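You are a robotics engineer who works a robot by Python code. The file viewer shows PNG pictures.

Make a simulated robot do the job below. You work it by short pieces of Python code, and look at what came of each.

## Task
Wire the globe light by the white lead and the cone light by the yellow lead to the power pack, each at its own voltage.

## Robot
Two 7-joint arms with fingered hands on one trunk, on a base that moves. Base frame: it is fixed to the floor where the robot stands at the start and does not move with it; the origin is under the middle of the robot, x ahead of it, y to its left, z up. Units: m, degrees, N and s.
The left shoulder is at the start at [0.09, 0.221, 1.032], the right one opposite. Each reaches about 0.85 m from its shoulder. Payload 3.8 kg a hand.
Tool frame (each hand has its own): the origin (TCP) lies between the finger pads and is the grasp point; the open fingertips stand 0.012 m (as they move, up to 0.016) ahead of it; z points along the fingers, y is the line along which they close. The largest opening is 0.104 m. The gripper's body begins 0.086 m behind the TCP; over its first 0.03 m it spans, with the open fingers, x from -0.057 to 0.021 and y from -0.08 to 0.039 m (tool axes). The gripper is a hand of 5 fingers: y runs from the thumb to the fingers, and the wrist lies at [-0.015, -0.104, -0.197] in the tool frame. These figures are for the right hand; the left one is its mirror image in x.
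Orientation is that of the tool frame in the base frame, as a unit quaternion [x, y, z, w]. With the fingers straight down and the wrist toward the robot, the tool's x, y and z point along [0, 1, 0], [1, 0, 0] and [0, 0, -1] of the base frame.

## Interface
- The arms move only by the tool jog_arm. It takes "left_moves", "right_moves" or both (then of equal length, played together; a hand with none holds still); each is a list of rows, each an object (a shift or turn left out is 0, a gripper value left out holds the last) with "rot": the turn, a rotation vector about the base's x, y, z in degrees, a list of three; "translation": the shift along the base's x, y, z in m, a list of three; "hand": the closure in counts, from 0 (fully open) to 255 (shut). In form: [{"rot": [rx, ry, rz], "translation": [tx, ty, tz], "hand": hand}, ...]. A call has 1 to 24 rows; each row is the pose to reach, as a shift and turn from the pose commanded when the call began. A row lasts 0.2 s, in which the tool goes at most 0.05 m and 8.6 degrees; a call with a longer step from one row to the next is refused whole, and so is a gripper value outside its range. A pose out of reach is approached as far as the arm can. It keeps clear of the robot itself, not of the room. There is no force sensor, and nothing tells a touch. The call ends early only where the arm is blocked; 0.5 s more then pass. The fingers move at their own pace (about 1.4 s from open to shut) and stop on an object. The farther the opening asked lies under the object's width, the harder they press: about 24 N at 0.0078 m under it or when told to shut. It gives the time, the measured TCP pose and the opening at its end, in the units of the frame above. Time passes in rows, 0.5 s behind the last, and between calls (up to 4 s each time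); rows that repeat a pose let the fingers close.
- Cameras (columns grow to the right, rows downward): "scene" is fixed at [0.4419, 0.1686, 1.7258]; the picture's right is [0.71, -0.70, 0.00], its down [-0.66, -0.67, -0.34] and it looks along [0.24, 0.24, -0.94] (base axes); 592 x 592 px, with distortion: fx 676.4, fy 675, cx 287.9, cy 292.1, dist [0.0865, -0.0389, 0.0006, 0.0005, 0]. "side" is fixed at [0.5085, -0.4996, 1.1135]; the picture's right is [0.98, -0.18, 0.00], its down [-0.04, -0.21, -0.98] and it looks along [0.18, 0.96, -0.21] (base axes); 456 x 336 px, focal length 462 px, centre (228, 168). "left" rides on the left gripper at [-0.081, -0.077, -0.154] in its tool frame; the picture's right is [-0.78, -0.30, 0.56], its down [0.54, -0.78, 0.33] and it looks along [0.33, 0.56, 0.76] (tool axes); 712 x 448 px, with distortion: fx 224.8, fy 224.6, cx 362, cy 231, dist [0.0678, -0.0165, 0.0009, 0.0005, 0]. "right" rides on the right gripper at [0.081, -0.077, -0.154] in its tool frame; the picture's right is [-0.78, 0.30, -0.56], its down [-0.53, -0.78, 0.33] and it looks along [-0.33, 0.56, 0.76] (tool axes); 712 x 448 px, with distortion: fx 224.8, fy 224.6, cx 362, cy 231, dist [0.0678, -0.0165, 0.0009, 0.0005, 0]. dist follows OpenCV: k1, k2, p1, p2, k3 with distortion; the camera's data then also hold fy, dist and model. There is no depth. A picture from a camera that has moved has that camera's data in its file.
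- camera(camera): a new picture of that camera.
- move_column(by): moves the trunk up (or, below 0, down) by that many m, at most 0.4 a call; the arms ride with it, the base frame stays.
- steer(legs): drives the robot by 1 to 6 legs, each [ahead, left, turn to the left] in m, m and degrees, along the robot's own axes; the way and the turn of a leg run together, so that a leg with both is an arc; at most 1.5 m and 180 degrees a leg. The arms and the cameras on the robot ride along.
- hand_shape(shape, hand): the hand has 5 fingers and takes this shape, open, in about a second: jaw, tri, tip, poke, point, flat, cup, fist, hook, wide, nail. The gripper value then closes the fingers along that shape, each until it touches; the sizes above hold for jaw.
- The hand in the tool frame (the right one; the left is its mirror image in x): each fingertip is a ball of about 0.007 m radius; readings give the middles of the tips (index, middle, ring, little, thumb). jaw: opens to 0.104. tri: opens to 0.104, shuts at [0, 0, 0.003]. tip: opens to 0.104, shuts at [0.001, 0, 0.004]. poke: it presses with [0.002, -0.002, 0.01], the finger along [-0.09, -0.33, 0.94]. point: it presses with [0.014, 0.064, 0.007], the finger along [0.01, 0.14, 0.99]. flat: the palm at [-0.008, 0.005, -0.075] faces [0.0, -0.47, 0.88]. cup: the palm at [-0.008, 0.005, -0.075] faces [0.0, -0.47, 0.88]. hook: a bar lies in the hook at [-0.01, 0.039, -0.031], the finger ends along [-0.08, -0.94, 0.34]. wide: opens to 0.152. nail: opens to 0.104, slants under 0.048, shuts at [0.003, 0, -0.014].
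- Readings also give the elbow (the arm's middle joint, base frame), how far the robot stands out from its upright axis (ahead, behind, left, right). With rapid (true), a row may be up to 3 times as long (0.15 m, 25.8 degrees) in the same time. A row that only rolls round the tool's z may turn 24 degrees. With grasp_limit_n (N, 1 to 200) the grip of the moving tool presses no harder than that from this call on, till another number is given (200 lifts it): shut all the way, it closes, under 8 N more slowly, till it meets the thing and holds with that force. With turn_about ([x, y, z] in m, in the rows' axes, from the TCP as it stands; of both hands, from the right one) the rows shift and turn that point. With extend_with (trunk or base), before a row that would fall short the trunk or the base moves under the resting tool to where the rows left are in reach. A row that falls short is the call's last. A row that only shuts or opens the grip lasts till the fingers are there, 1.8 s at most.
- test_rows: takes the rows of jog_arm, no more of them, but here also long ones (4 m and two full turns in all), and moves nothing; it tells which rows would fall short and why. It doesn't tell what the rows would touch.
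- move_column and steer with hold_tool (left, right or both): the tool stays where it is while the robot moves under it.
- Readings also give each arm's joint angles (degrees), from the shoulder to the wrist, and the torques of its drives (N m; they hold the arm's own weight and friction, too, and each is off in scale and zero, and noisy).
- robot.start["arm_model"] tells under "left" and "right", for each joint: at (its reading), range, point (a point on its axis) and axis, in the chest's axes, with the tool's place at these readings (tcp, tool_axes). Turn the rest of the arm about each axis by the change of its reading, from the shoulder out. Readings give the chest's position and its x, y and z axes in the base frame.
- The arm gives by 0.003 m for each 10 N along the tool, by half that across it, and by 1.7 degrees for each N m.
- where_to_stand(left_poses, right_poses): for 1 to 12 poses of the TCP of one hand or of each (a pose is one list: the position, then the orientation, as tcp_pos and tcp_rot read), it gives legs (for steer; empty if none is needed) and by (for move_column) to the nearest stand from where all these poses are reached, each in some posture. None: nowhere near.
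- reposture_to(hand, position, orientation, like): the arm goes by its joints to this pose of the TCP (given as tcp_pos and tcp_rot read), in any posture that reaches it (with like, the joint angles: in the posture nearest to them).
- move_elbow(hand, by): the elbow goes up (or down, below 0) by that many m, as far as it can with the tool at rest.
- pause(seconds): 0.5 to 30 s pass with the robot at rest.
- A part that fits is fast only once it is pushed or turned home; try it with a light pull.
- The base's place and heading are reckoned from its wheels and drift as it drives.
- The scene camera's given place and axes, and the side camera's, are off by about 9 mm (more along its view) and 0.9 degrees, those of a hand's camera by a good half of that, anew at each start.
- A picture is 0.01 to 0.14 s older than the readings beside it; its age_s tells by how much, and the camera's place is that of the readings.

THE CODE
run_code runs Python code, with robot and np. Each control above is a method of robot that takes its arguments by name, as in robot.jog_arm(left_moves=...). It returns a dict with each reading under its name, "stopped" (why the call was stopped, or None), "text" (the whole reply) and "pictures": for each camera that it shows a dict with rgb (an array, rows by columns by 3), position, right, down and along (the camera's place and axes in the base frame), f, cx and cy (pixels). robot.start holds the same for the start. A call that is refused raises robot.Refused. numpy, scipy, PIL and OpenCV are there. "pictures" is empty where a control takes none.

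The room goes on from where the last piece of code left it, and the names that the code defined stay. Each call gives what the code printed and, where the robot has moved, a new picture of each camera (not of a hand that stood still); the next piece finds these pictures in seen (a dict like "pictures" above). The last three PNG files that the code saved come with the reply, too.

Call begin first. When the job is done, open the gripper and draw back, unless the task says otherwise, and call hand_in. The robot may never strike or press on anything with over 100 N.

Request:
begin()

```text
The code runs in /workdir/runs/start0.
clock: 0.0
left_tcp_pos: [0.4081, 0.4345, 1.042]
left_tcp_rot: [0.707, 0.707, 0.0, 0.0]
left_finger_gap: 0.1038
left_shape: jaw
left_fingertips: [[-0.0054, 0.0584, 0.0038], [0.0102, 0.0587, 0.0044], [0.0282, 0.0599, 0.0], [0.0429, 0.0574, -0.0189], [-0.0004, -0.0591, 0.0023]]
left_joint angles: [24.9, 73.2, 43.8, 117.1, 82.9, -109.2, 15.9]
left_joint torques: [6.48, 12.34, 5.3, 0.23, -0.07, 1.01, 0.15]
left_elbow: [0.122, 0.5062, 0.9721]
right_tcp_pos: [0.4605, 0.0133, 1.0828]
right_tcp_rot: [0.707, 0.707, 0.001, 0.0]
right_finger_gap: 0.1035
right_shape: jaw
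right_fingertips: [[0.0068, 0.0577, 0.0027], [-0.0113, 0.0592, 0.0037], [-0.0288, 0.0592, 0.0004], [-0.0427, 0.0564, -0.0187], [0.0003, -0.0595, 0.0016]]
right_joint angles: [121.7, 18.8, -61.5, 105.4, -105.8, 114.8, -102.1]
right_joint torques: [12.17, 1.13, 6.79, -1.82, -0.76, -0.17, -0.05]
right_elbow: [0.3604, -0.2917, 1.1199]
trunk travel left (down, up): [-0.125, 0.331]
robot x, y, heading: [0.0043, -0.0021, 0.1]
stands out: [0.536, 0.316, 0.573, 0.357]
chest position: [0.0516, 0.0003, 1.0426]
chest axes: [[0.9593, 0.0, -0.2825], [0.0, 1.0, -0.0001], [0.2825, 0.0001, 0.9593]]
at 0 s; pictures: scene, right, left, side
```

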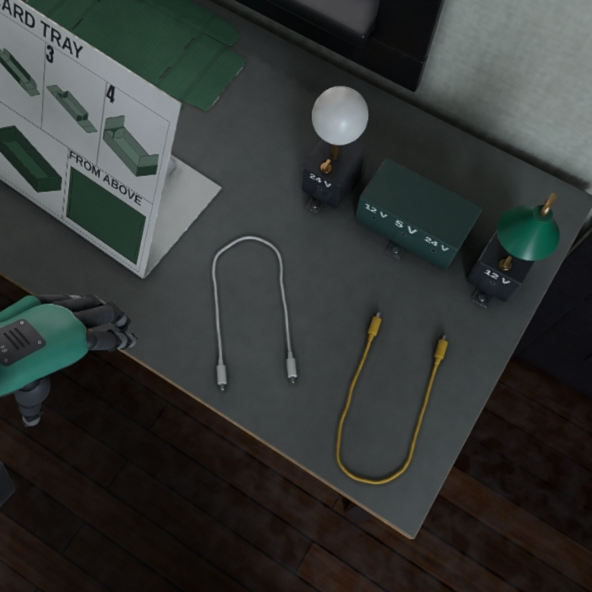

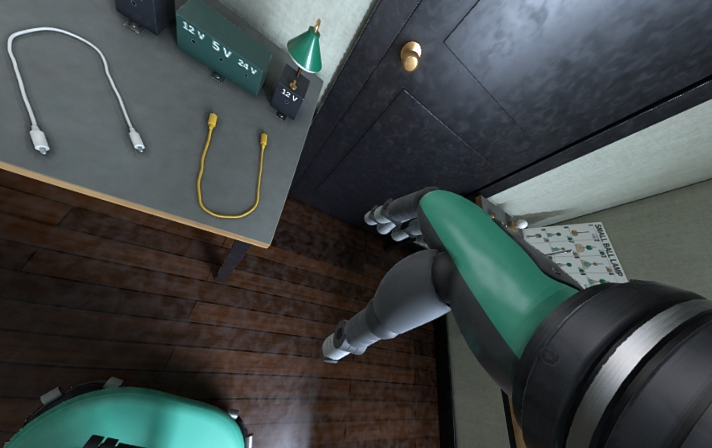

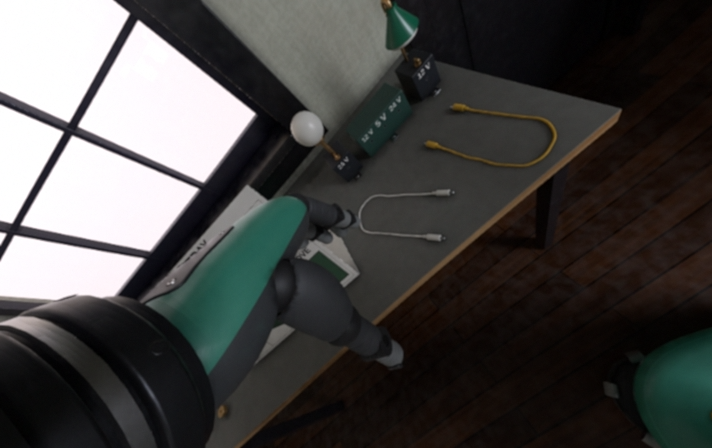

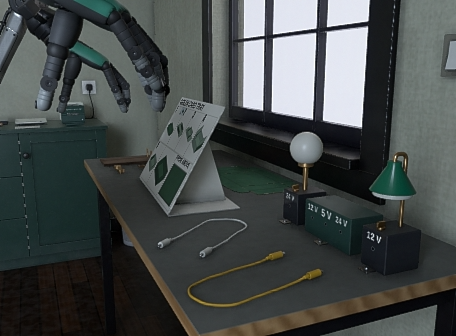

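```python
import cv2, os, json
from PIL import Image
S=robot.start
print([k for k in S.keys()])
print(S['arm_model'])
P=S['pictures']
for k,v in P.items():
    print(k,{kk:(vv if kk!='rgb' else vv.shape) for kk,vv in v.items()})
def crop(pic,x0,y0,x1,y1,s,name,gain=1.0):
    im=pic['rgb'][y0:y1,x0:x1].astype(np.float32)
    im=np.clip(255*(im/255)**(1/gain),0,255).astype(np.uint8)
    im=cv2.resize(im,None,fx=s,fy=s,interpolation=cv2.INTER_CUBIC)
    Image.fromarray(im).save(name)
crop(P['scene'],280,70,592,350,3.5,'a.png',1.6)
crop(P['side'],240,120,456,320,5,'b.png',1.6)
crop(P['right'],0,0,356,224,3.5,'c.png',1.4)
```

```text
['stopped', 'text', 'clock', 'left_tcp_pos', 'left_tcp_rot', 'left_finger_gap', 'left_shape', 'left_fingertips', 'left_joint angles', 'left_joint torques', 'left_elbow', 'right_tcp_pos', 'right_tcp_rot', 'right_finger_gap', 'right_shape', 'right_fingertips', 'right_joint angles', 'right_joint torques', 'right_elbow', 'trunk travel left (down, up)', 'robot x, y, heading', 'stands out', 'chest position', 'chest axes', 'pictures', 'arm_model']
{'left': {'at': [24.93, 73.21, 43.8, 117.13, 82.9, -109.15, 15.89], 'range': [[-66.0, 170.0], [-23.0, 147.0], [-147.0, 147.0], [2.0, 144.0], [-164.0, 164.0], [-115.0, 115.0], [-172.0, 172.0]], 'point': [[0.0396, 0.152, 0.0002], [0.0396, 0.221, 0.0002], [0.0503, 0.3049, -0.0227], [0.0863, 0.5065, -0.0494], [0.1237, 0.5072, 0.053], [0.1858, 0.4495, 0.2593], [0.2299, 0.4495, 0.2265]], 'axis': [[0.0, -1.0, -0.0001], [0.9067, 0.0, 0.4218], [-0.1218, -0.9574, 0.2617], [0.919, -0.2084, -0.3346], [-0.2781, 0.2588, -0.925], [-0.1636, -0.9617, -0.2199], [-0.8029, 0.0003, 0.5961]], 'slides': [False, False, False, False, False, False, False], 'tcp': [0.3417, 0.4344, 0.0996], 'tool_axes': [[0.0004, 1.0, 0.0], [0.9593, -0.0004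, 0.2825], [0.2825, -0.0001, -0.9593]]}, 'right': {'at': [121.72, 18.8, -61.49, 105.39, -105.77, 114.8, -102.09], 'range': [[-66.0, 170.0], [-23.0, 147.0], [-147.0, 147.0], [2.0, 144.0], [-164.0, 164.0], [-115.0, 115.0], [-172.0, 172.0]], 'point': [[0.0396, -0.1522, 0.0002], [0.0396, -0.2212, 0.0002], [0.1102, -0.2495, 0.0438], [0.2744, -0.2907, 0.162], [0.2739, -0.2003, 0.2228], [0.224, -0.0023, 0.3127], [0.2681, -0.0023, 0.2799]], 'axis': [[0.0, -1.0, -0.0001], [0.5261, 0.0001, -0.8504], [0.8051, -0.3223, 0.498], [-0.5931, -0.4519, 0.6664], [-0.2236, 0.8875, 0.4029], [-0.5832, 0.2094, -0.7849], [0.8027, 0.0004, -0.5964]], 'slides': [False, False, False, False, False, False, False], 'tcp': [0.3798, 0.0128, 0.1529], 'tool_axes': [[-0.0003, 1.0, 0.0002], [0.9594, 0.0002, 0.2822], [0.2822, 0.0003, -0.9594]]}}
scene {'position': array([0.4419, 0.1686, 1.7258]), 'right': array([ 0.713 , -0.7011,  0.    ]), 'down': array([-0.6597, -0.6709, -0.3385]), 'along': array([ 0.2374,  0.2414, -0.941 ]), 'f': 676.4, 'cx': 287.9, 'cy': 292.1, 'fy': 675.0, 'dist': array([ 0.0865, -0.0389,  0.0006,  0.0005,  0.    ]), 'model': 'radial', 'age_s': 0.12, 'rgb': (592, 592, 3)}
right {'position': array([0.3839, 0.094 , 1.2357]), 'right': array([ 0.2964, -0.7759,  0.5569]), 'down': array([-0.777 , -0.5349, -0.3319]), 'along': array([ 0.5553, -0.3344, -0.7614]), 'f': 224.8, 'cx': 362.0, 'cy': 231.0, 'fy': 224.6, 'dist': array([ 0.0678, -0.0165,  0.0009,  0.0005,  0.    ]), 'model': 'radial', 'age_s': 0.044, 'rgb': (448, 712, 3)}
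left {'position': array([0.3297, 0.3539, 1.1954]), 'right': array([-0.2975, -0.7771, -0.5546]), 'down': array([-0.777 ,  0.5346, -0.3323]), 'along': array([ 0.5547,  0.3321, -0.7629]), 'f': 224.8, 'cx': 362.0, 'cy': 231.0, 'fy': 224.6, 'dist': array([ 0.0678, -0.0165,  0.0009,  0.0005,  0.    ]), 'model': 'radial', 'age_s': 0.037, 'rgb': (448, 712, 3)}
side {'position': array([ 0.5085, -0.4996,  1.1135]), 'right': array([ 0.9838, -0.1792,  0.    ]), 'down': array([-0.0376, -0.2065, -0.9777]), 'along': array([ 0.1752,  0.9619, -0.2099]), 'f': 461.6, 'cx': 228.0, 'cy': 168.0, 'age_s': 0.123, 'rgb': (336, 456, 3)}
at 0 s; pictures: a.png, b.png, c.png
```

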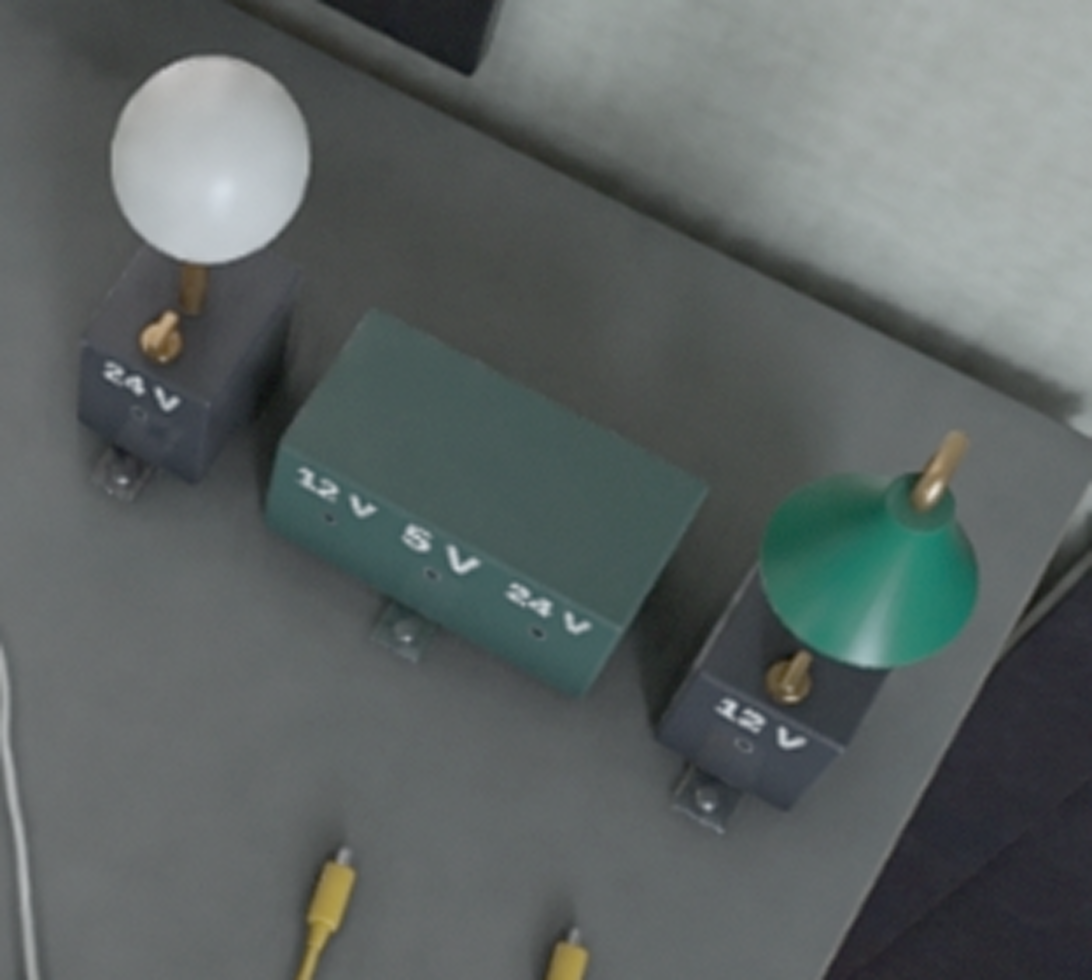

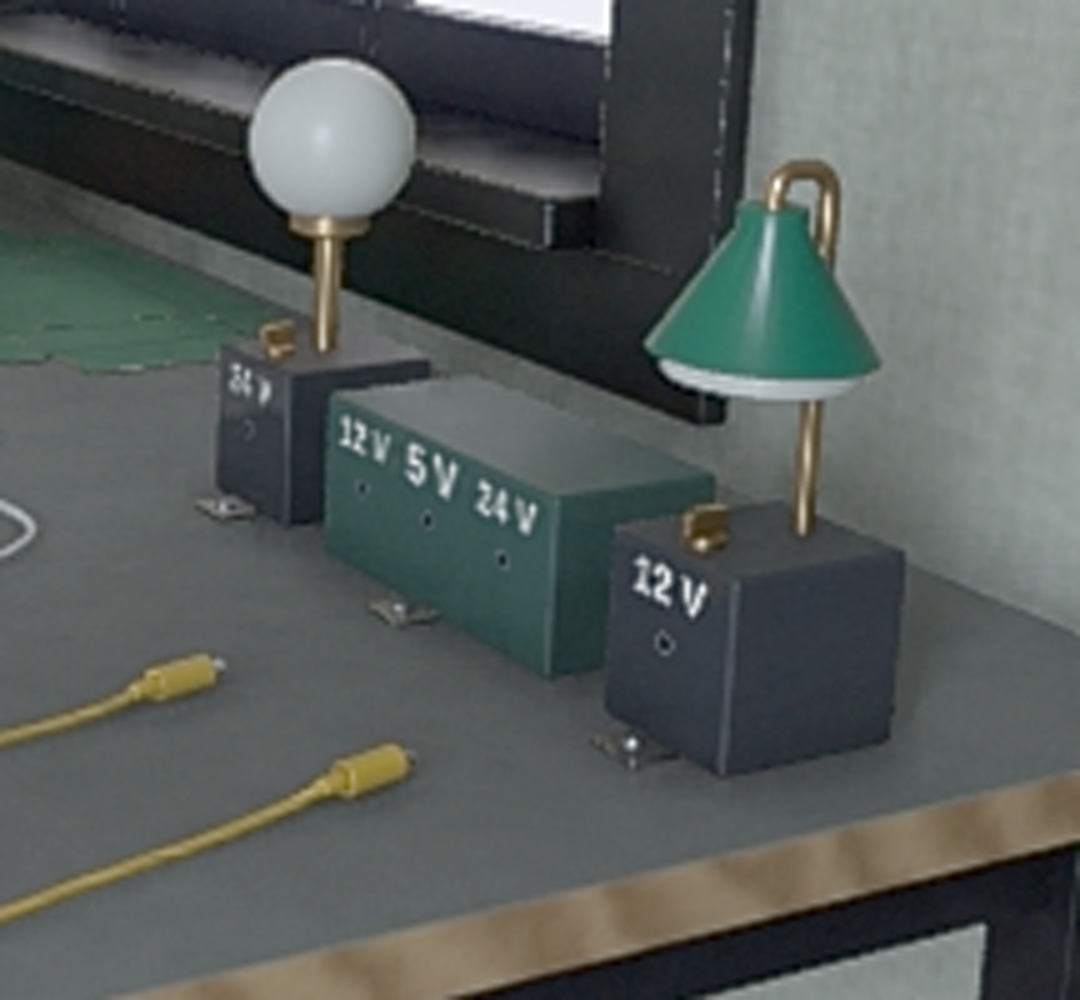

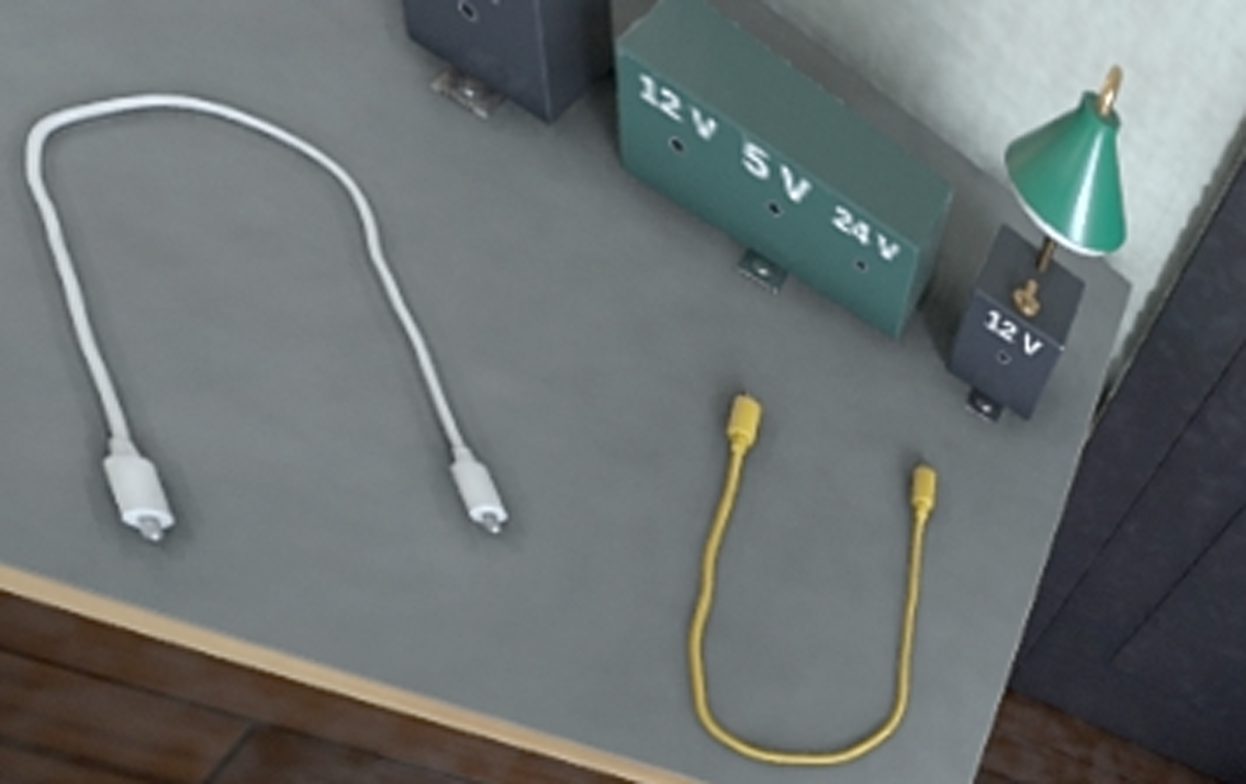

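```python
from scipy.spatial.transform import Rotation as Rot
from scipy.optimize import least_squares
np.set_printoptions(precision=4,suppress=True,linewidth=160)
def Kof(p):
    return np.array([[p['f'],0,p['cx']],[0,p.get('fy',p['f']),p['cy']],[0,0,1.]]), np.array(p.get('dist',np.zeros(5)),float)
def Rof(p):
    R=np.stack([p['right'],p['down'],p['along']],1)
    u,s,vt=np.linalg.svd(R); return u@vt
def ray(p,uv):
    K,d=Kof(p)
    x=cv2.undistortPointsIter(np.array([[uv]],float),K,d,None,None,(3,100,1e-10))[0,0]
    v=Rof(p)@np.array([x[0],x[1],1.]); return np.array(p['position'],float), v/np.linalg.norm(v)
def proj(p,X):
    K,d=Kof(p)
    X=np.atleast_2d(np.array(X,float))
    Xc=(X-p['position'])@Rof(p)
    uv,_=cv2.projectPoints(Xc,np.zeros(3),np.zeros(3),K,d)
    return uv[:,0,:].squeeze()
def tri(obs):
    A=np.zeros((3,3));b=np.zeros(3)
    for p,uv in obs:
        o,v=ray(p,uv);M=np.eye(3)-np.outer(v,v);A+=M;b+=M@o
    X=np.linalg.solve(A,b)
    return X,[np.round(proj(p,X)-np.array(uv),1) for p,uv in obs]
def onz(p,uv,z):
    o,v=ray(p,uv); return o+v*(z-o[2])/v[2]
def cA(x,y): return (280+(x+.5)/3.5-.5,70+(y+.5)/3.5-.5)
def cB(x,y): return (240+(x+.5)/5-.5,120+(y+.5)/5-.5)
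def cC(x,y): return ((x+.5)/3.5-.5,(y+.5)/3.5-.5)
pts={'globe':(cA(139,413),cB(249,430),cC(467,10)),
'p12':(cA(330,518),cB(362,488),cC(677,145)),
'p5':(cA(432,574),cB(428,520),cC(773,208)),
'p24':(cA(538,632),cB(502,559),cC(860,265)),
'cone':(cA(743,745),cB(665,643),cC(1003,357)),
'scr_g':(cA(122,478),cB(225,506),cC(467,91)),
'scr_p':(cA(406,633),cB(400,610),cC(762,268)),
'scr_c':(cA(706,797),cB(632,744),cC(985,405)),
'y1tip':(cA(345,852),cB(222,664),cC(745,392)),
}
for k,(a,b,c) in pts.items():
    print(k,tri([(P['scene'],a),(P['side'],b),(P['right'],c)]), tri([(P['scene'],a),(P['side'],b)])[0])
crop(P['scene'],190,220,470,500,4,'a.png',1.3)
crop(P['left'],300,0,620,260,4,'b.png',1.6)
```

```text
globe (array([0.8325, 0.4963, 0.8017]), [array([ 0.3, -2.5]), array([-1.5, -0.4]), array([2.6, 3.1])]) [0.8324 0.4936 0.8006]
p12 (array([0.8538, 0.4036, 0.8017]), [array([-0.7, -2.6]), array([-1.5, -0.3]), array([2.8, 2.7])]) [0.8536 0.3997 0.8016]
p5 (array([0.8643, 0.355 , 0.8024]), [array([-1.1, -2.4]), array([-1.5, -0.1]), array([2.6, 2.1])]) [0.8641 0.3508 0.8032]
p24 (array([0.8757, 0.3063, 0.8021]), [array([-1.7, -2.5]), array([-1.4, -0. ]), array([2.7, 1.9])]) [0.8751 0.3014 0.8034]
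cone (array([0.8972, 0.2146, 0.8018]), [array([-2.4, -3. ]), array([-1.5,  0.1]), array([2.6, 1.8])]) [0.8959 0.2088 0.804 ]
scr_g (array([0.8191, 0.4913, 0.7667]), [array([ 0.4, -3. ]), array([-1.9, -0.3]), array([3. , 3.1])]) [0.8191 0.488  0.7659]
scr_p (array([0.8524, 0.3516, 0.7662]), [array([-1. , -2.9]), array([-1.5, -0.5]), array([2.7, 2.6])]) [0.8518 0.3468 0.7665]
scr_c (array([0.8857, 0.2117, 0.7657]), [array([-2.2, -3. ]), array([-1.4, -0. ]), array([2.4, 1.7])]) [0.8843 0.206  0.7679]
y1tip (array([0.7591, 0.3018, 0.7694]), [array([-1. , -4.1]), array([-2.4, -0.3]), array([3.6, 2.8])]) [0.7587 0.2958 0.7702]
at 0 s; pictures: a.png, b.png
```

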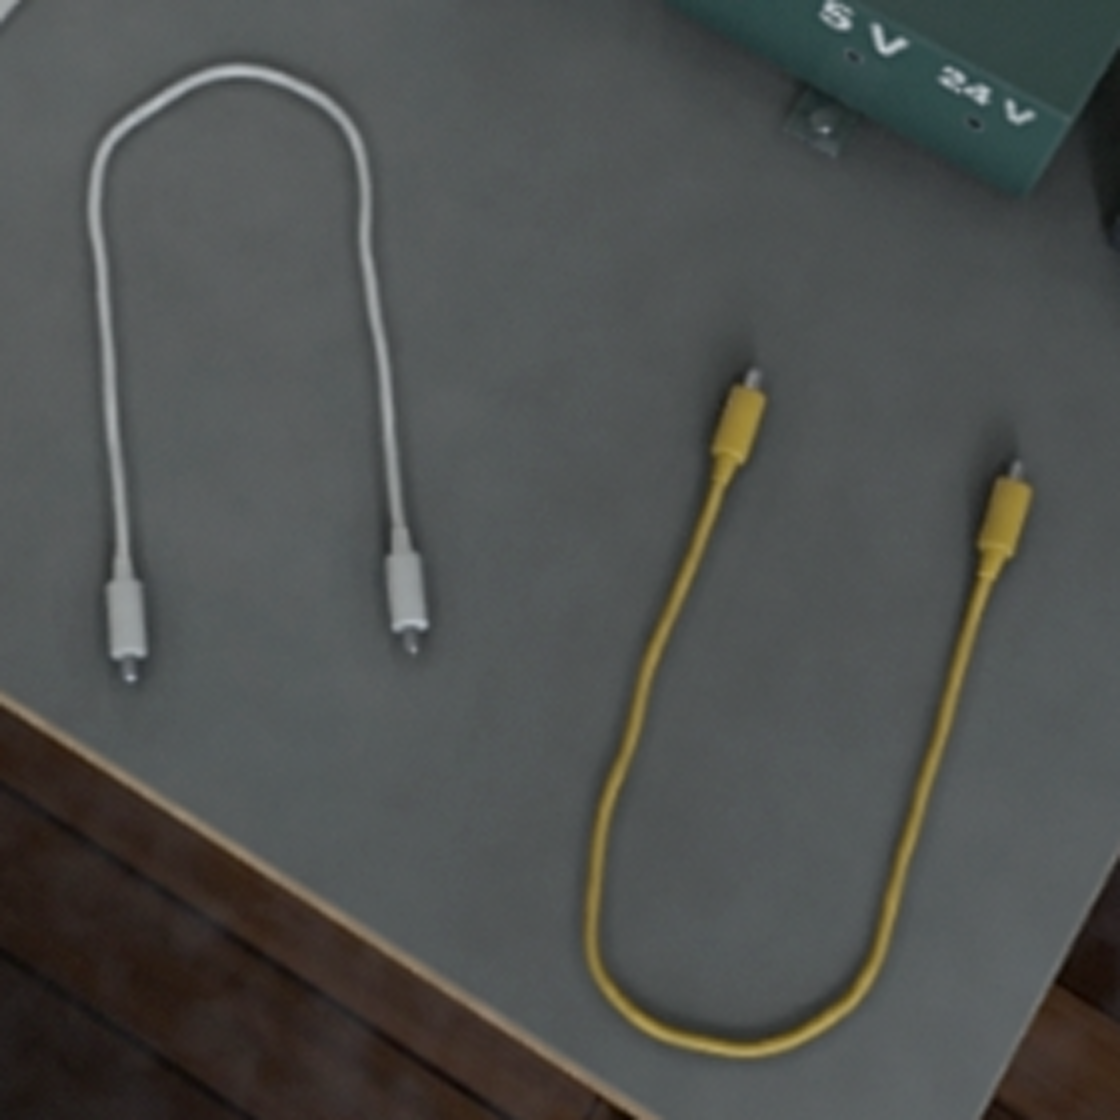

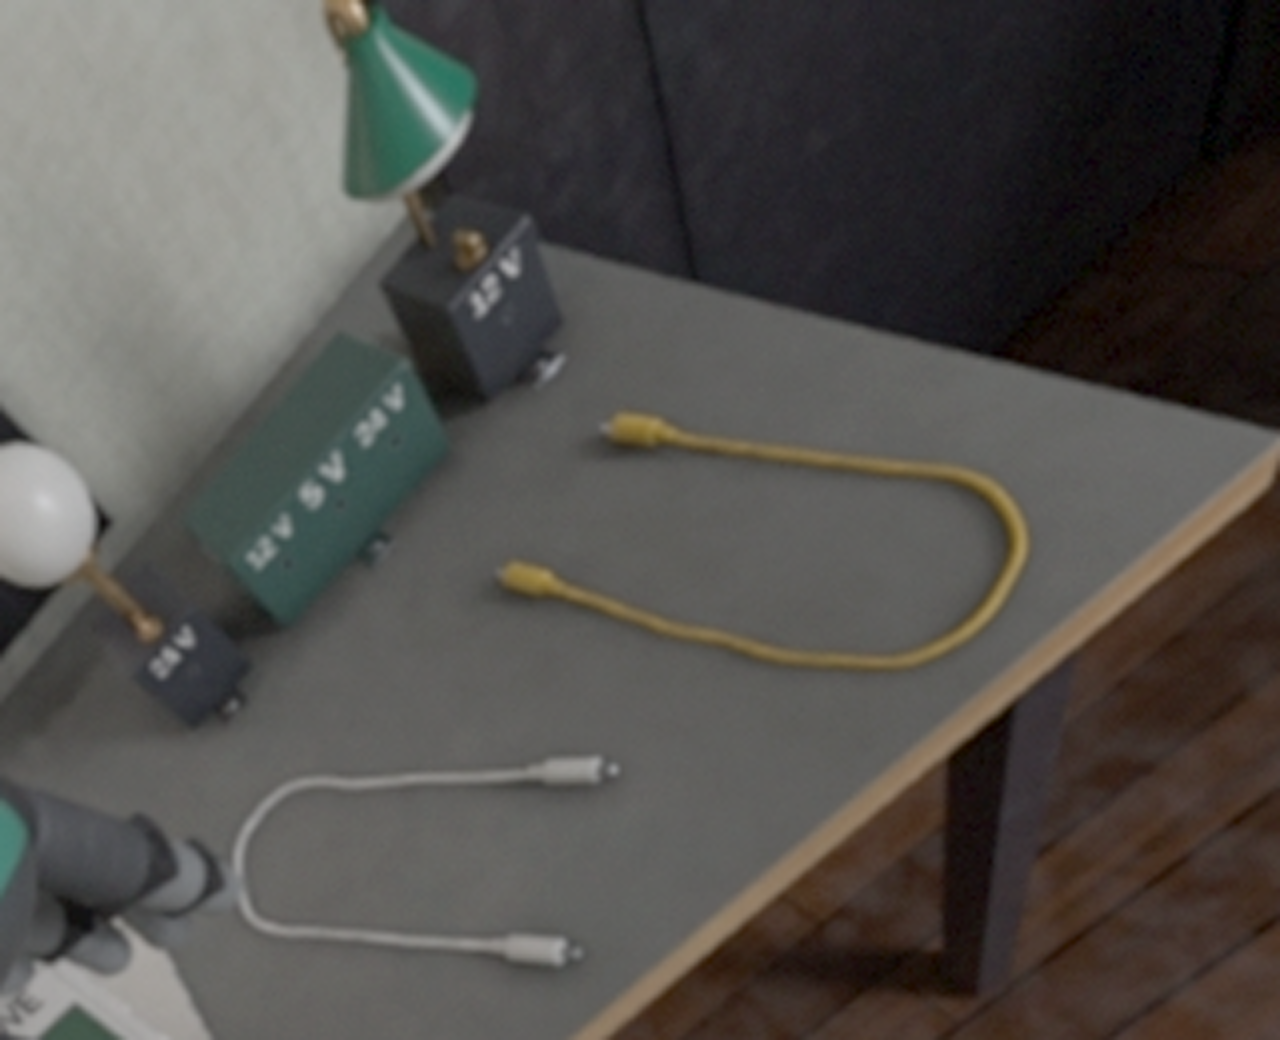

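```python
def cD(x,y): return (190+(x+.5)/4-.5,220+(y+.5)/4-.5)
sc=P['scene']
for k,uv in {'w1tip':cD(130,682),'w1front':cD(128,655),'w1back':cD(125,581),'w1rel':cD(123,553),'w2tip':cD(414,653),'w2front':cD(410,626),'w2back':cD(403,553),'wapex':cD(240,69),
 'y1tip':cD(756,368),'y1front':cD(749,391),'y1back':cD(729,458),'y2tip':cD(1019,461),'y2front':cD(1014,482),'y2back':cD(995,553),'yapex':cD(740,1050)}.items():
    print(k,onz(sc,uv,0.769))
for k,uv in {'tabcorner':(414,538),'tabfar':(590,195),'tabedge':(0,275),'sign1':(143,278),'sign2':(221,188),'backedge':(420,110)}.items():
    print(k,onz(sc,uv,0.762))
print('signtop',tri([(sc,(182,102)),(P['side'],(217,104))]))
print('globe',tri([(sc,(340,115)),(P['side'],(306,147.5))]))
print('conetop',tri([(sc,cA(920,500)),(P['side'],cB(773,205))]))
print('knobg',tri([(sc,cA(163,325)),(P['side'],cB(278,325))]))
print('knobc',tri([(sc,cA(795,665)),(P['side'],cB(706,510))]))
print('packTR',tri([(sc,cA(616,626)),(P['side'],cB(556,497))]))
print('packBR',tri([(sc,cA(582,694)),(P['side'],cB(550,677))]))
print('packTL',tri([(sc,cA(283,438)),(P['side'],cB(331,397))]))
def poly(pic,pts,z): return np.array([onz(pic,cD(*p),z) for p in pts])
w=poly(sc,[(125,581),(112,420),(98,240),(100,165),(140,112),(200,78),(240,69),(300,85),(350,130),(365,190),(365,260),(385,400),(403,553)],0.765)
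y=poly(sc,[(729,458),(690,570),(650,670),(615,790),(595,890),(597,970),(650,1028),(740,1050),(810,1030),(870,980),(905,860),(945,710),(995,553)],0.765)
print(np.linalg.norm(np.diff(w,axis=0),axis=1).sum(),np.linalg.norm(np.diff(y,axis=0),axis=1).sum())
print(S['text'])
```

```text
w1tip [0.5121 0.3737 0.769 ]
w1front [0.5182 0.3814 0.769 ]
w1back [0.5357 0.4021 0.769 ]
w1rel [0.5422 0.4103 0.769 ]
w2tip [0.5916 0.3101 0.769 ]
w2front [0.5974 0.3181 0.769 ]
w2back [0.6146 0.3391 0.769 ]
wapex [0.7048 0.5205 0.769 ]
y1tip [0.7577 0.2976 0.769 ]
y1front [0.7493 0.2933 0.769 ]
y1back [0.7251 0.2808 0.769 ]
y2tip [0.7997 0.2061 0.769 ]
y2front [0.7924 0.2022 0.769 ]
y2back [0.7673 0.1895 0.769 ]
yapex [0.5748 0.1362 0.769 ]
tabcorner [0.5611 0.052  0.762 ]
tabfar [1.1368 0.1994 0.762 ]
tabedge [0.3948 0.7399 0.762 ]
sign1 [0.544  0.5866 0.762 ]
sign2 [0.733  0.6173 0.762 ]
backedge [1.0673 0.4918 0.762 ]
signtop (array([0.6898, 0.609 , 1.0323]), [array([-4.1,  3.5]), array([ 2.6, -0.7])])
globe (array([0.8735, 0.5048, 0.9353]), [array([ 0.8, -0.6]), array([-0.5,  0.2])])
conetop (array([0.933 , 0.2192, 0.9591]), [array([-1.1,  0.6]), array([ 0.8, -0.4])])
knobg (array([0.8477, 0.4987, 0.8495]), [array([ 1. , -0.7]), array([-0.7,  0.2])])
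knobc (array([0.9124, 0.2146, 0.8507]), [array([-0.2,  0.1]), array([ 0.2, -0.1])])
packTR (array([0.884 , 0.2763, 0.8364]), [array([ 0.7, -0.5]), array([-0.6,  0.2])])
packBR (array([0.8847, 0.2742, 0.7649]), [array([ 0.8, -0.5]), array([-0.7,  0.2])])
packTL (array([0.8511, 0.4312, 0.8338]), [array([ 0.4, -0.3]), array([-0.3,  0.1])])
0.4545388863004226 0.4617513004891846
clock: 0.0
left_tcp_pos: [0.4081, 0.4345, 1.042]
left_tcp_rot: [0.707, 0.707, 0.0, 0.0]
left_finger_gap: 0.1038
left_shape: jaw
left_fingertips: [[-0.0054, 0.0584, 0.0038], [0.0102, 0.0587, 0.0044], [0.0282, 0.0599, 0.0], [0.0429, 0.0574, -0.0189], [-0.0004, -0.0591, 0.0023]]
left_joint angles: [24.9, 73.2, 43.8, 117.1, 82.9, -109.2, 15.9]
left_joint torques: [6.48, 12.34, 5.3, 0.23, -0.07, 1.01, 0.15]
left_elbow: [0.122, 0.5062, 0.9721]
right_tcp_pos: [0.4605, 0.0133, 1.0828]
right_tcp_rot: [0.707, 0.707, 0.001, 0.0]
right_finger_gap: 0.1035
right_shape: jaw
right_fingertips: [[0.0068, 0.0577, 0.0027], [-0.0113, 0.0592, 0.0037], [-0.0288, 0.0592, 0.0004], [-0.0427, 0.0564, -0.0187], [0.0003, -0.0595, 0.0016]]
right_joint angles: [121.7, 18.8, -61.5, 105.4, -105.8, 114.8, -102.1]
right_joint torques: [12.17, 1.13, 6.79, -1.82, -0.76, -0.17, -0.05]
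right_elbow: [0.3604, -0.2917, 1.1199]
trunk travel left (down, up): [-0.125, 0.331]
robot x, y, heading: [0.0043, -0.0021, 0.1]
stands out: [0.536, 0.316, 0.573, 0.357]
chest position: [0.0516, 0.0003, 1.0426]
chest axes: [[0.9593, 0.0, -0.2825], [0.0, 1.0, -0.0001], [0.2825, 0.0001, 0.9593]]
at 0 s; pictures: none, as the robot has not moved
```

```python
import time
ims=[]
for shp in ['tri','tip','nail','jaw']:
    r=robot.hand_shape(shape=shp,hand='right')
    for c in [170,215,255]:
        r=robot.jog_arm(right_moves=[{'hand':c}])
        print(shp,c,r['right_finger_gap'],r['right_fingertips'],list(r['pictures'].keys()))
        if c==215:
            pr=robot.camera(camera='right')['pictures']['right']; ps=robot.camera(camera='side')['pictures']['side']
            a=cv2.resize(pr['rgb'][150:380,290:520],(460,460),interpolation=cv2.INTER_CUBIC)
            b=cv2.resize(ps['rgb'][0:140,30:170],(460,460),interpolation=cv2.INTER_CUBIC)
            ims.append(np.vstack([a,b]))
    r=robot.jog_arm(right_moves=[{'hand':0}])
im=np.hstack(ims).astype(np.float32)
Image.fromarray((255*(im/255)**(1/1.4)).astype(np.uint8)).save('a.png')
print(r['text'])
```

```text
tri 170 0.0345 [[0.0091, 0.0259, 0.0039], [-0.0086, 0.0243, 0.0033], [-0.0248, -0.0075, -0.055], [-0.0363, -0.0094, -0.0624], [-0.0001, -0.0253, 0.0031]] []
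tri 215 0.0145 [[0.0085, 0.0151, 0.0044], [-0.0092, 0.0147, 0.0045], [-0.0248, -0.0075, -0.055], [-0.0363, -0.0094, -0.0624], [0.0006, -0.0133, 0.0036]] []
tri 255 0.0002 [[0.0077, 0.0054, 0.0037], [-0.0088, 0.0033, 0.0041], [-0.0249, -0.0067, -0.0569], [-0.0372, -0.008, -0.0627], [0.0001, -0.0025, 0.0031]] []
tip 170 0.0334 [[-0.0008, 0.0239, 0.0041], [-0.0083, -0.0031, -0.0469], [-0.0255, -0.0063, -0.055], [-0.0378, -0.0073, -0.0601], [-0.0003, -0.0249, 0.0026]] []
tip 215 0.0139 [[0.0014, 0.0135, 0.0036], [-0.0092, -0.0036, -0.0474], [-0.0255, -0.0063, -0.055], [-0.0364, -0.0077, -0.0619], [-0.0004, -0.0145, 0.003]] []
tip 255 0.0 [[0.0019, 0.0035, 0.0037], [-0.0096, -0.0023, -0.049], [-0.0247, -0.0068, -0.0572], [-0.0357, -0.0078, -0.0642], [0.0001, -0.0048, 0.0032]] []
nail 170 0.0343 [[0.0025, 0.0241, -0.0138], [-0.0095, -0.0037, -0.0471], [-0.0251, -0.0072, -0.055], [-0.0353, -0.0079, -0.0619], [0.0014, -0.0251, -0.0154]] []
nail 215 0.0158 [[0.003, 0.014, -0.0143], [-0.009, -0.0046, -0.0483], [-0.0253, -0.0068, -0.0553], [-0.0353, -0.0079, -0.0619], [0.0033, -0.0146, -0.015]] []
nail 255 0.0 [[0.0039, 0.0056, -0.0128], [-0.0093, -0.0038, -0.0462], [-0.0245, -0.007, -0.0549], [-0.0353, -0.0079, -0.0619], [0.0028, -0.0072, -0.0149]] []
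jaw 170 0.032 [[0.006, 0.0221, 0.0041], [-0.0113, 0.0251, 0.0041], [-0.0274, 0.0254, 0.0002], [-0.0438, 0.027, -0.0122], [0.0006, -0.0219, 0.0026]] []
jaw 215 0.0167 [[0.006, 0.0125, 0.0029], [-0.0103, 0.015, 0.0043], [-0.0267, 0.0159, 0.001], [-0.0431, 0.0182, -0.0122], [-0.0001, -0.0136, 0.0022]] []
jaw 255 0.0 [[0.0069, 0.0042, 0.004], [-0.011, 0.0023, 0.0028], [-0.0269, 0.0039, 0.0001], [-0.0429, 0.0048, -0.012], [0.0008, -0.0054, 0.0027]] []
clock: 38.3
left_tcp_pos: [0.4081, 0.4345, 1.042]
left_tcp_rot: [0.707, 0.707, 0.0, 0.0]
left_finger_gap: 0.1038
left_shape: jaw
left_fingertips: [[-0.0054, 0.0584, 0.0038], [0.0102, 0.0587, 0.0044], [0.0282, 0.0599, 0.0], [0.0429, 0.0574, -0.0189], [-0.0004, -0.0591, 0.0023]]
left_joint angles: [24.9, 73.2, 43.8, 117.1, 82.9, -109.1, 15.9]
left_joint torques: [6.35, 12.05, 5.36, 0.3, -0.05, 0.96, 0.1]
left_elbow: [0.122, 0.5062, 0.9721]
right_tcp_pos: [0.4605, 0.0133, 1.0828]
right_tcp_rot: [0.707, 0.707, 0.001, 0.0]
right_finger_gap: 0.1013
right_shape: jaw
right_fingertips: [[0.0061, 0.0578, 0.003], [-0.0107, 0.0581, 0.004], [-0.0282, 0.0589, -0.0003], [-0.0429, 0.0567, -0.0182], [-0.0004, -0.0607, 0.0021]]
right_joint angles: [121.7, 18.8, -61.5, 105.4, -105.8, 114.8, -102.1]
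right_joint torques: [12.04, 0.99, 6.45, -1.77, -0.78, -0.13, -0.01]
right_elbow: [0.3604, -0.2917, 1.1199]
right joints allow a turn about the tool's z of: [90.0, -60.0]
trunk travel left (down, up): [-0.125, 0.331]
robot x, y, heading: [0.0043, -0.0021, 0.1]
stands out: [0.536, 0.316, 0.573, 0.357]
chest position: [0.0516, 0.0003, 1.0426]
chest axes: [[0.9593, 0.0, -0.2825], [0.0, 1.0, -0.0001], [0.2825, 0.0001, 0.9593]]
at 38 s; pictures: scene, side, a.png
```

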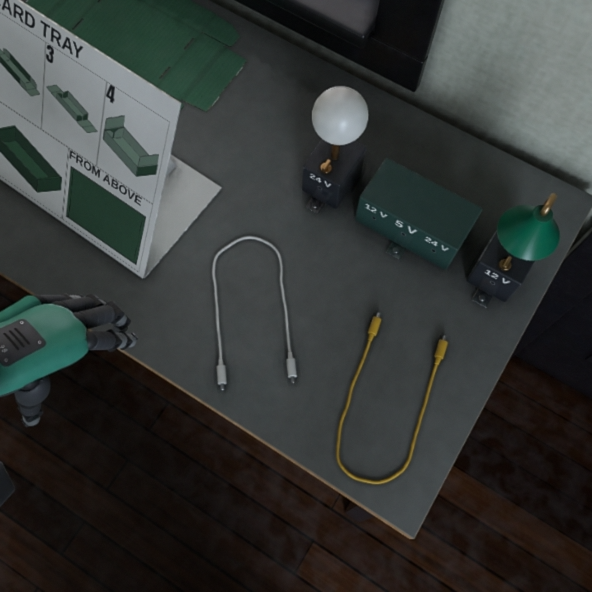

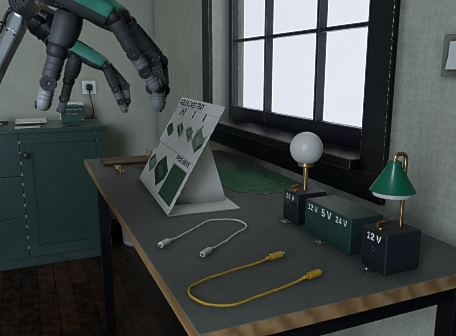

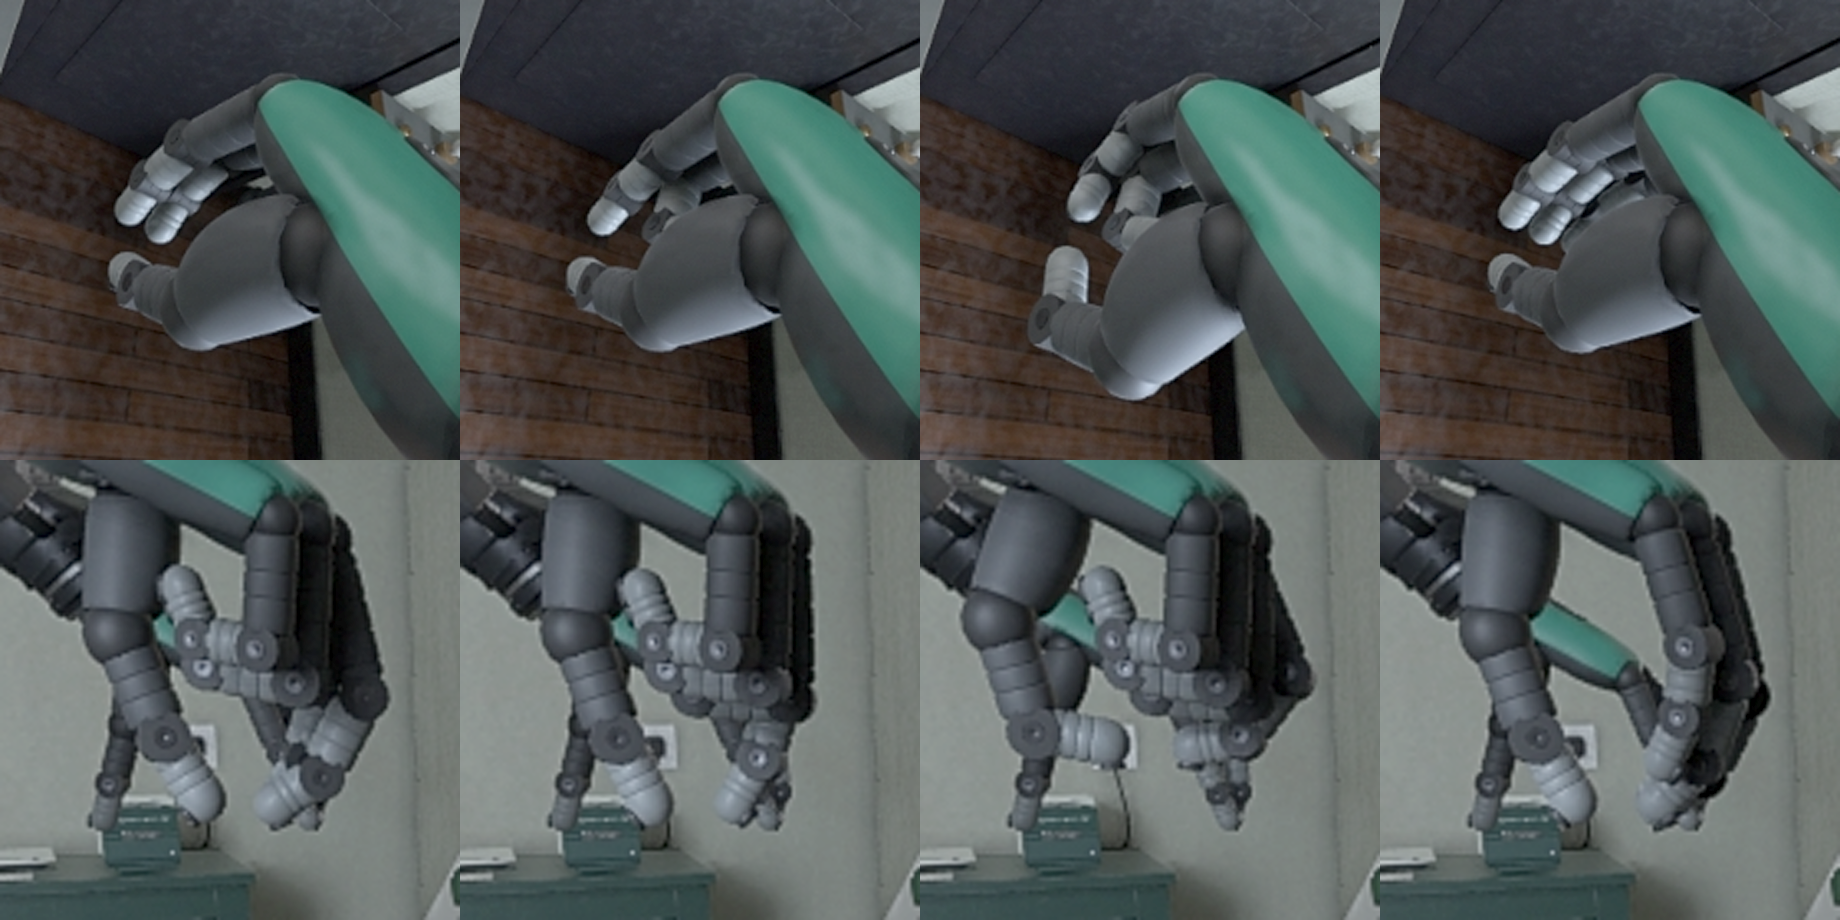

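```python
AM=S['arm_model']
def fk_chest(h,q,full=False):
    m=AM[h]; R=np.eye(3); t=np.zeros(3); pts=[]
    for i in range(7):
        a=np.array(m['axis'][i]);a=a/np.linalg.norm(a);p=np.array(m['point'][i])
        pts.append(R@p+t)
        Ri=Rot.from_rotvec(a*np.radians(q[i]-m['at'][i])).as_matrix()
        t=t+R@(p-Ri@p); R=R@Ri
    T=np.array(m['tool_axes']).T
    u,s,vt=np.linalg.svd(T);T=u@vt
    if full: return R@np.array(m['tcp'])+t,R@T,np.array(pts)
    return R@np.array(m['tcp'])+t,R@T
def chest_of(r):
    C=np.array(r['chest axes']).T;u,s,vt=np.linalg.svd(C)
    return np.array(r['chest position']),u@vt
def fk(h,q,ch):
    p,R,pts=fk_chest(h,q,True); return ch[0]+ch[1]@p, ch[1]@R, ch[0]+pts@ch[1].T
for h in ['left','right']:
    p,R,pts=fk(h,S[h+'_joint angles'],chest_of(S)); print(p,Rot.from_matrix(R).as_quat());print(pts)
def ik(h,p,R,ch,q0,reg=0.0,qref=None):
    rg=np.array(AM[h]['range']); mid=rg.mean(1); half=(rg[:,1]-rg[:,0])/2
    pc=ch[1].T@(p-ch[0]); Rc=ch[1].T@R
    def f(q):
        pp,RR=fk_chest(h,q)
        return np.r_[(pp-pc)*100,Rot.from_matrix(RR@Rc.T).as_rotvec()*20,0.05*((q-mid)/half)**4, (reg*(q-qref)/100 if qref is not None else [])]
    s=least_squares(f,np.clip(q0,rg[:,0]+.1,rg[:,1]-.1),bounds=(rg[:,0],rg[:,1]),max_nfev=60)
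    return s.x,np.linalg.norm(s.fun[:6]),np.min(np.minimum(s.x-rg[:,0],rg[:,1]-s.x))
def hv(deg): return np.array([np.cos(np.radians(deg)),np.sin(np.radians(deg)),0])
UP=np.array([0,0,1.])
def gripR(h,head,tilt=30,roll=0):
    p=hv(head); t=np.radians(tilt)
    z=-UP*np.cos(t)+p*np.sin(t); f=p*np.cos(t)+UP*np.sin(t)
    x=f if h=='right' else -f
    R=np.stack([x,np.cross(z,x),z],1)
    # roll>0 brings the wrist over the plug
    sg=-1 if h=='left' else 1
    return Rot.from_rotvec(p*np.radians(roll)*sg).as_matrix()@R
def pose(p,R): return list(map(float,p))+list(map(float,Rot.from_matrix(R).as_quat()))
N=hv(13);Sd=hv(103)
sock={'globe':np.array([0.8325,0.4963,0.802]),'p12':np.array([0.8538,0.4036,0.802]),'p24':np.array([0.8757,0.3063,0.802]),'cone':np.array([0.8972,0.2146,0.802])}
picks={'w1':(np.array([0.527,0.392,0.773]),230),'w2':(np.array([0.606,0.329,0.773]),231),'y1':(np.array([0.737,0.287,0.773]),27),'y2':(np.array([0.78,0.196,0.773]),27)}
print(gripR('left',13,30,20)@np.array([0.015,-0.104,-0.197]),gripR('left',13,30,0)@np.array([0.015,-0.104,-0.197]))
LP=[pose(p,gripR('left',hd)) for p,hd in picks.values()]+[pose(p-0.018*N,gripR('left',13)) for p in sock.values()]
print(robot.where_to_stand(left_poses=LP)['text'])
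RP=[pose(picks[k][0],gripR('right',27)) for k in ['y1','y2']]+[pose(p-0.018*N,gripR('right',13)) for p in sock.values()]
print(robot.where_to_stand(right_poses=RP)['text'])
```

```text
[0.4074 0.4349 1.0413] [ 0.707   0.7072 -0.0008 -0.0003]
[[0.0896 0.1523 1.0316]
 [0.0896 0.2213 1.0316]
 [0.0934 0.3052 1.0066]
 [0.1204 0.5068 0.9707]
 [0.1853 0.5076 1.0583]
 [0.3032 0.45   1.2387]
 [0.3362 0.45   1.1947]]
[0.4592 0.0131 1.0818] [ 0.707   0.7072 -0.0001 -0.    ]
[[ 0.0896 -0.1519  1.0316]
 [ 0.0896 -0.2209  1.0316]
 [ 0.1697 -0.2492  1.0535]
 [ 0.3606 -0.2904  1.1204]
 [ 0.3773 -0.2     1.1788]
 [ 0.3549 -0.0019  1.2791]
 [ 0.3879 -0.002   1.2352]]
[-0.0992 -0.0659  0.1888] [-0.0852 -0.1264  0.1631]
legs: [[0.225, -0.075, 0.0]]
by: 0.0
legs: [[0.225, 0.45, 0.0]]
by: 0.0
at 38 s; pictures: scene, side
```

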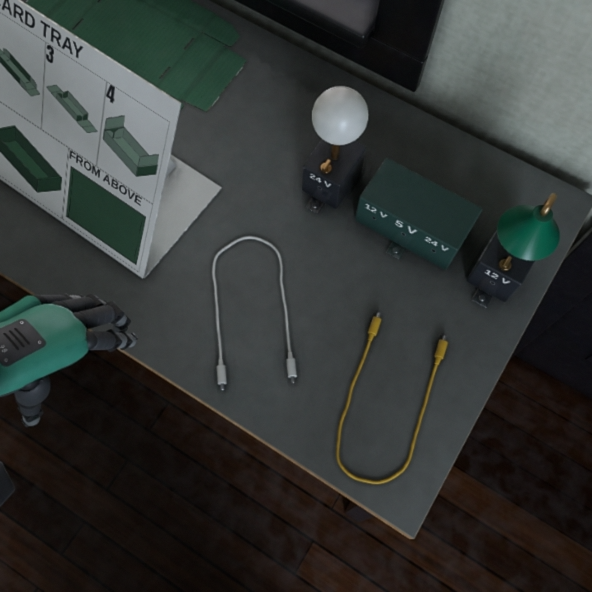

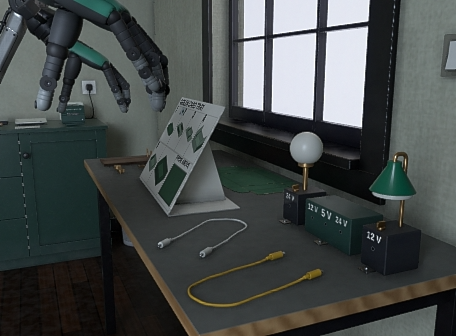

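```python
print('leg foot',onz(P['right'],(222,281),0),onz(P['left'],(545,247),0))
print('base marks',tri([(P['right'],(113,382)),(P['left'],(610,389))]),tri([(P['right'],(234,414)),(P['left'],(633,357))]),tri([(P['right'],(50,396)),(P['left'],(640,437))]))
ch0=chest_of(S)
def chest_at(bx,by,hd,dz=0):
    Rz=Rot.from_euler('z',hd,degrees=True).as_matrix()
    return np.array([bx,by,dz])+Rz@(ch0[0]-np.array([0.0043,-0.002,0])),Rz@ch0[1]
import itertools
def evalstand(h,ch,poses,q0):
    out=[]
    for p,R in poses:
        q,e,m=ik(h,p,R,ch,np.array(q0,float)); out.append((q,e,m))
    return out
Lposes=[(p,gripR('left',hd)) for p,hd in picks.values()]+[(p-0.018*N,gripR('left',13,30,10)) for p in sock.values()]
t0=time.time()
for st in [(0.2,-0.05,0),(0.2,0.05,13),(0.22,-0.05,25),(0.18,0.15,13),(0.25,-0.15,35)]:
    ch=chest_at(*st); print(st,'edge dist',0.559-N[:2]@np.array(st[:2]))
    for nm,(q,e,m) in zip(list(picks)+list(sock),evalstand('left',ch,Lposes,[40,40,0,80,0,0,0])):
        print('  ',nm,np.round(q),round(e,2),round(m),fk('left',q,ch)[2][3])
print(time.time()-t0)
```

```text
leg foot [0.602  0.1163 0.    ] [0.5923 0.1175 0.    ]
base marks (array([ 0.1046,  0.2348, -0.3295]), [array([-8.5,  9.3]), array([-7. , -9.8])]) (array([0.7118, 0.7556, 3.7669]), [array([  9.5, -10. ]), array([ 4.5, 13.5])]) (array([0.1263, 0.2837, 0.2495]), [array([-27.3,  22.5]), array([-14.9, -27.1])])
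(0.2, -0.05, 0) edge dist 0.3753735397601462
   w1 [ 25. 117. -53.  99.  -7.  63. 100.] 0.0 30 [0.2861 0.4435 1.1463]
   w2 [ 39. 100. -46.  99. 148. -60. -51.] 0.0 16 [0.2931 0.4647 1.0663]
   y1 [  35.  -11.    2.  108.  -60. -106.   99.] 0.0 9 [0.4029 0.1202 0.7679]
   y2 [  42.  -15.   -7.   93.  -62. -111.  111.] 0.0 4 [0.4354 0.0956 0.7916]
   globe [ 59.   2.  36.  86. -38. -85.  70.] 0.0 25 [0.4995 0.203  0.8331]
   p12 [ 53.   1.  20.  90. -36. -93.  83.] 0.0 22 [0.4831 0.1888 0.8153]
   p24 [ 53.  -3.   8.  89. -39. -99.  94.] 0.0 16 [0.4842 0.1631 0.816 ]
   cone [  57.   -6.   -4.   82.  -38. -103.  106.] 0.0 12 [0.4964 0.1418 0.8301]
(0.2, 0.05, 13) edge dist 0.3528784343257597
   w1 [-22.  94.  20. 112. 135. -58. -40.] 0.0 29 [0.2078 0.5791 1.039 ]
   w2 [ 42.  56. -26. 106. 101. -76. -15.] 0.0 38 [0.2746 0.5389 0.8873]
   y1 [  42.  -19.  -24.   89.  -58. -115.  115.] 0.0 0 [0.3954 0.2163 0.7975]
   y2 [  53.  -23.  -32.   70.  -48. -115.  131.] 1.63 0 [0.4333 0.2012 0.8349]
   globe [ 56.   2.  -3.  83. -26. -96.  95.] 0.0 19 [0.4367 0.3408 0.8273]
   p12 [  58.   -5.  -12.   80.  -29. -101.  104.] 0.0 14 [0.4494 0.3069 0.8344]
   p24 [  64.   -9.  -24.   70.  -25. -104.  117.] 0.0 11 [0.4703 0.2821 0.859 ]
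   cone [  77.  -14.  -40.   52.  -10. -104.  134.] 0.0 9 [0.4995 0.2567 0.9125]
(0.22, -0.05, 25) edge dist 0.3558861384644415
   w1 [ 62.  66. -49.  89. 119. -84. -41.] 0.0 31 [0.1983 0.4696 0.9476]
   w2 [ 65.  49. -46.  85. 107. -83. -30.] 0.0 32 [0.2687 0.4471 0.9095]
   y1 [  47.  -14.  -28.   86.  -46. -111.  113.] 0.0 4 [0.3867 0.1836 0.8027]
   y2 [  59.  -20.  -40.   67.  -36. -115.  129.] 0.0 0 [0.4312 0.1646 0.8485]
   globe [ 68.  -1.  -5.  62. -21. -85.  91.] 0.0 22 [0.4305 0.2869 0.8745]
   p12 [ 67.  -5. -15.  65. -22. -91. 101.] 0.0 18 [0.4375 0.2584 0.8695]
   p24 [ 70. -11. -26.  60. -20. -95. 113.] 0.0 12 [0.4528 0.2285 0.8828]
   cone [ 81. -15. -47.  47.  -1. -96. 130.] 0.0 8 [0.4775 0.2108 0.93  ]
(0.18, 0.15, 13) edge dist 0.3498707301870779
   w1 [ 28.  64. -19. 121. 101. -69. -11.] 0.0 23 [0.2087 0.6499 0.9016]
   w2 [ 47.  44. -33. 110.  87. -75.  -1.] 0.0 34 [0.3004 0.6017 0.8518]
   y1 [  46.  -23.  -33.   78.  -53. -115.  128.] 2.31 0 [0.3885 0.2948 0.8151]
   y2 [  94.  -23.  -89.   42.   43. -114.  172.] 1.41 0 [0.4893 0.3056 0.9753]
   globe [  58.   -3.  -15.   80.  -26. -102.  107.] 0.0 13 [0.4287 0.4148 0.8346]
   p12 [  63.  -10.  -23.   71.  -27. -104.  117.] 0.0 11 [0.4488 0.3777 0.8571]
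   p24 [  77.  -14.  -42.   51.   -9. -104.  135.] 0.0 9 [0.4804 0.3542 0.9151]
   cone [100. -23. -90.  28.  48. -91. 154.] 1.58 0 [0.494  0.3066 1.0046]
(0.25, -0.15, 35) edge dist 0.349150141955271
   w1 [ 85.  48. -69.  56. 121. -96. -57.] 0.0 19 [0.246  0.3624 0.9645]
   w2 [ 85.  37. -66.  56. 116. -91. -49.] 0.0 24 [0.2961 0.3445 0.9523]
   y1 [  51.  -11.  -28.   82.  -39. -103.  108.] 0.0 12 [0.3806 0.1282 0.8116]
   y2 [  61.  -15.  -44.   69.  -28. -110.  124.] 0.0 5 [0.4183 0.1225 0.8493]
   globe [ 89.  -5.   2.  25. -25. -65.  88.] 0.0 18 [0.4406 0.2254 0.971 ]
   p12 [ 79.  -6. -20.  44. -11. -78.  99.] 0.0 17 [0.4352 0.2043 0.9224]
   p24 [ 76. -13. -27.  49. -14. -85. 107.] 0.0 10 [0.4463 0.1667 0.9124]
   cone [ 83. -16. -48.  43.   2. -88. 122.] 0.0 7 [0.4628 0.148  0.9402]
6.049354314804077
at 38 s; pictures: none, as the robot has not moved
```

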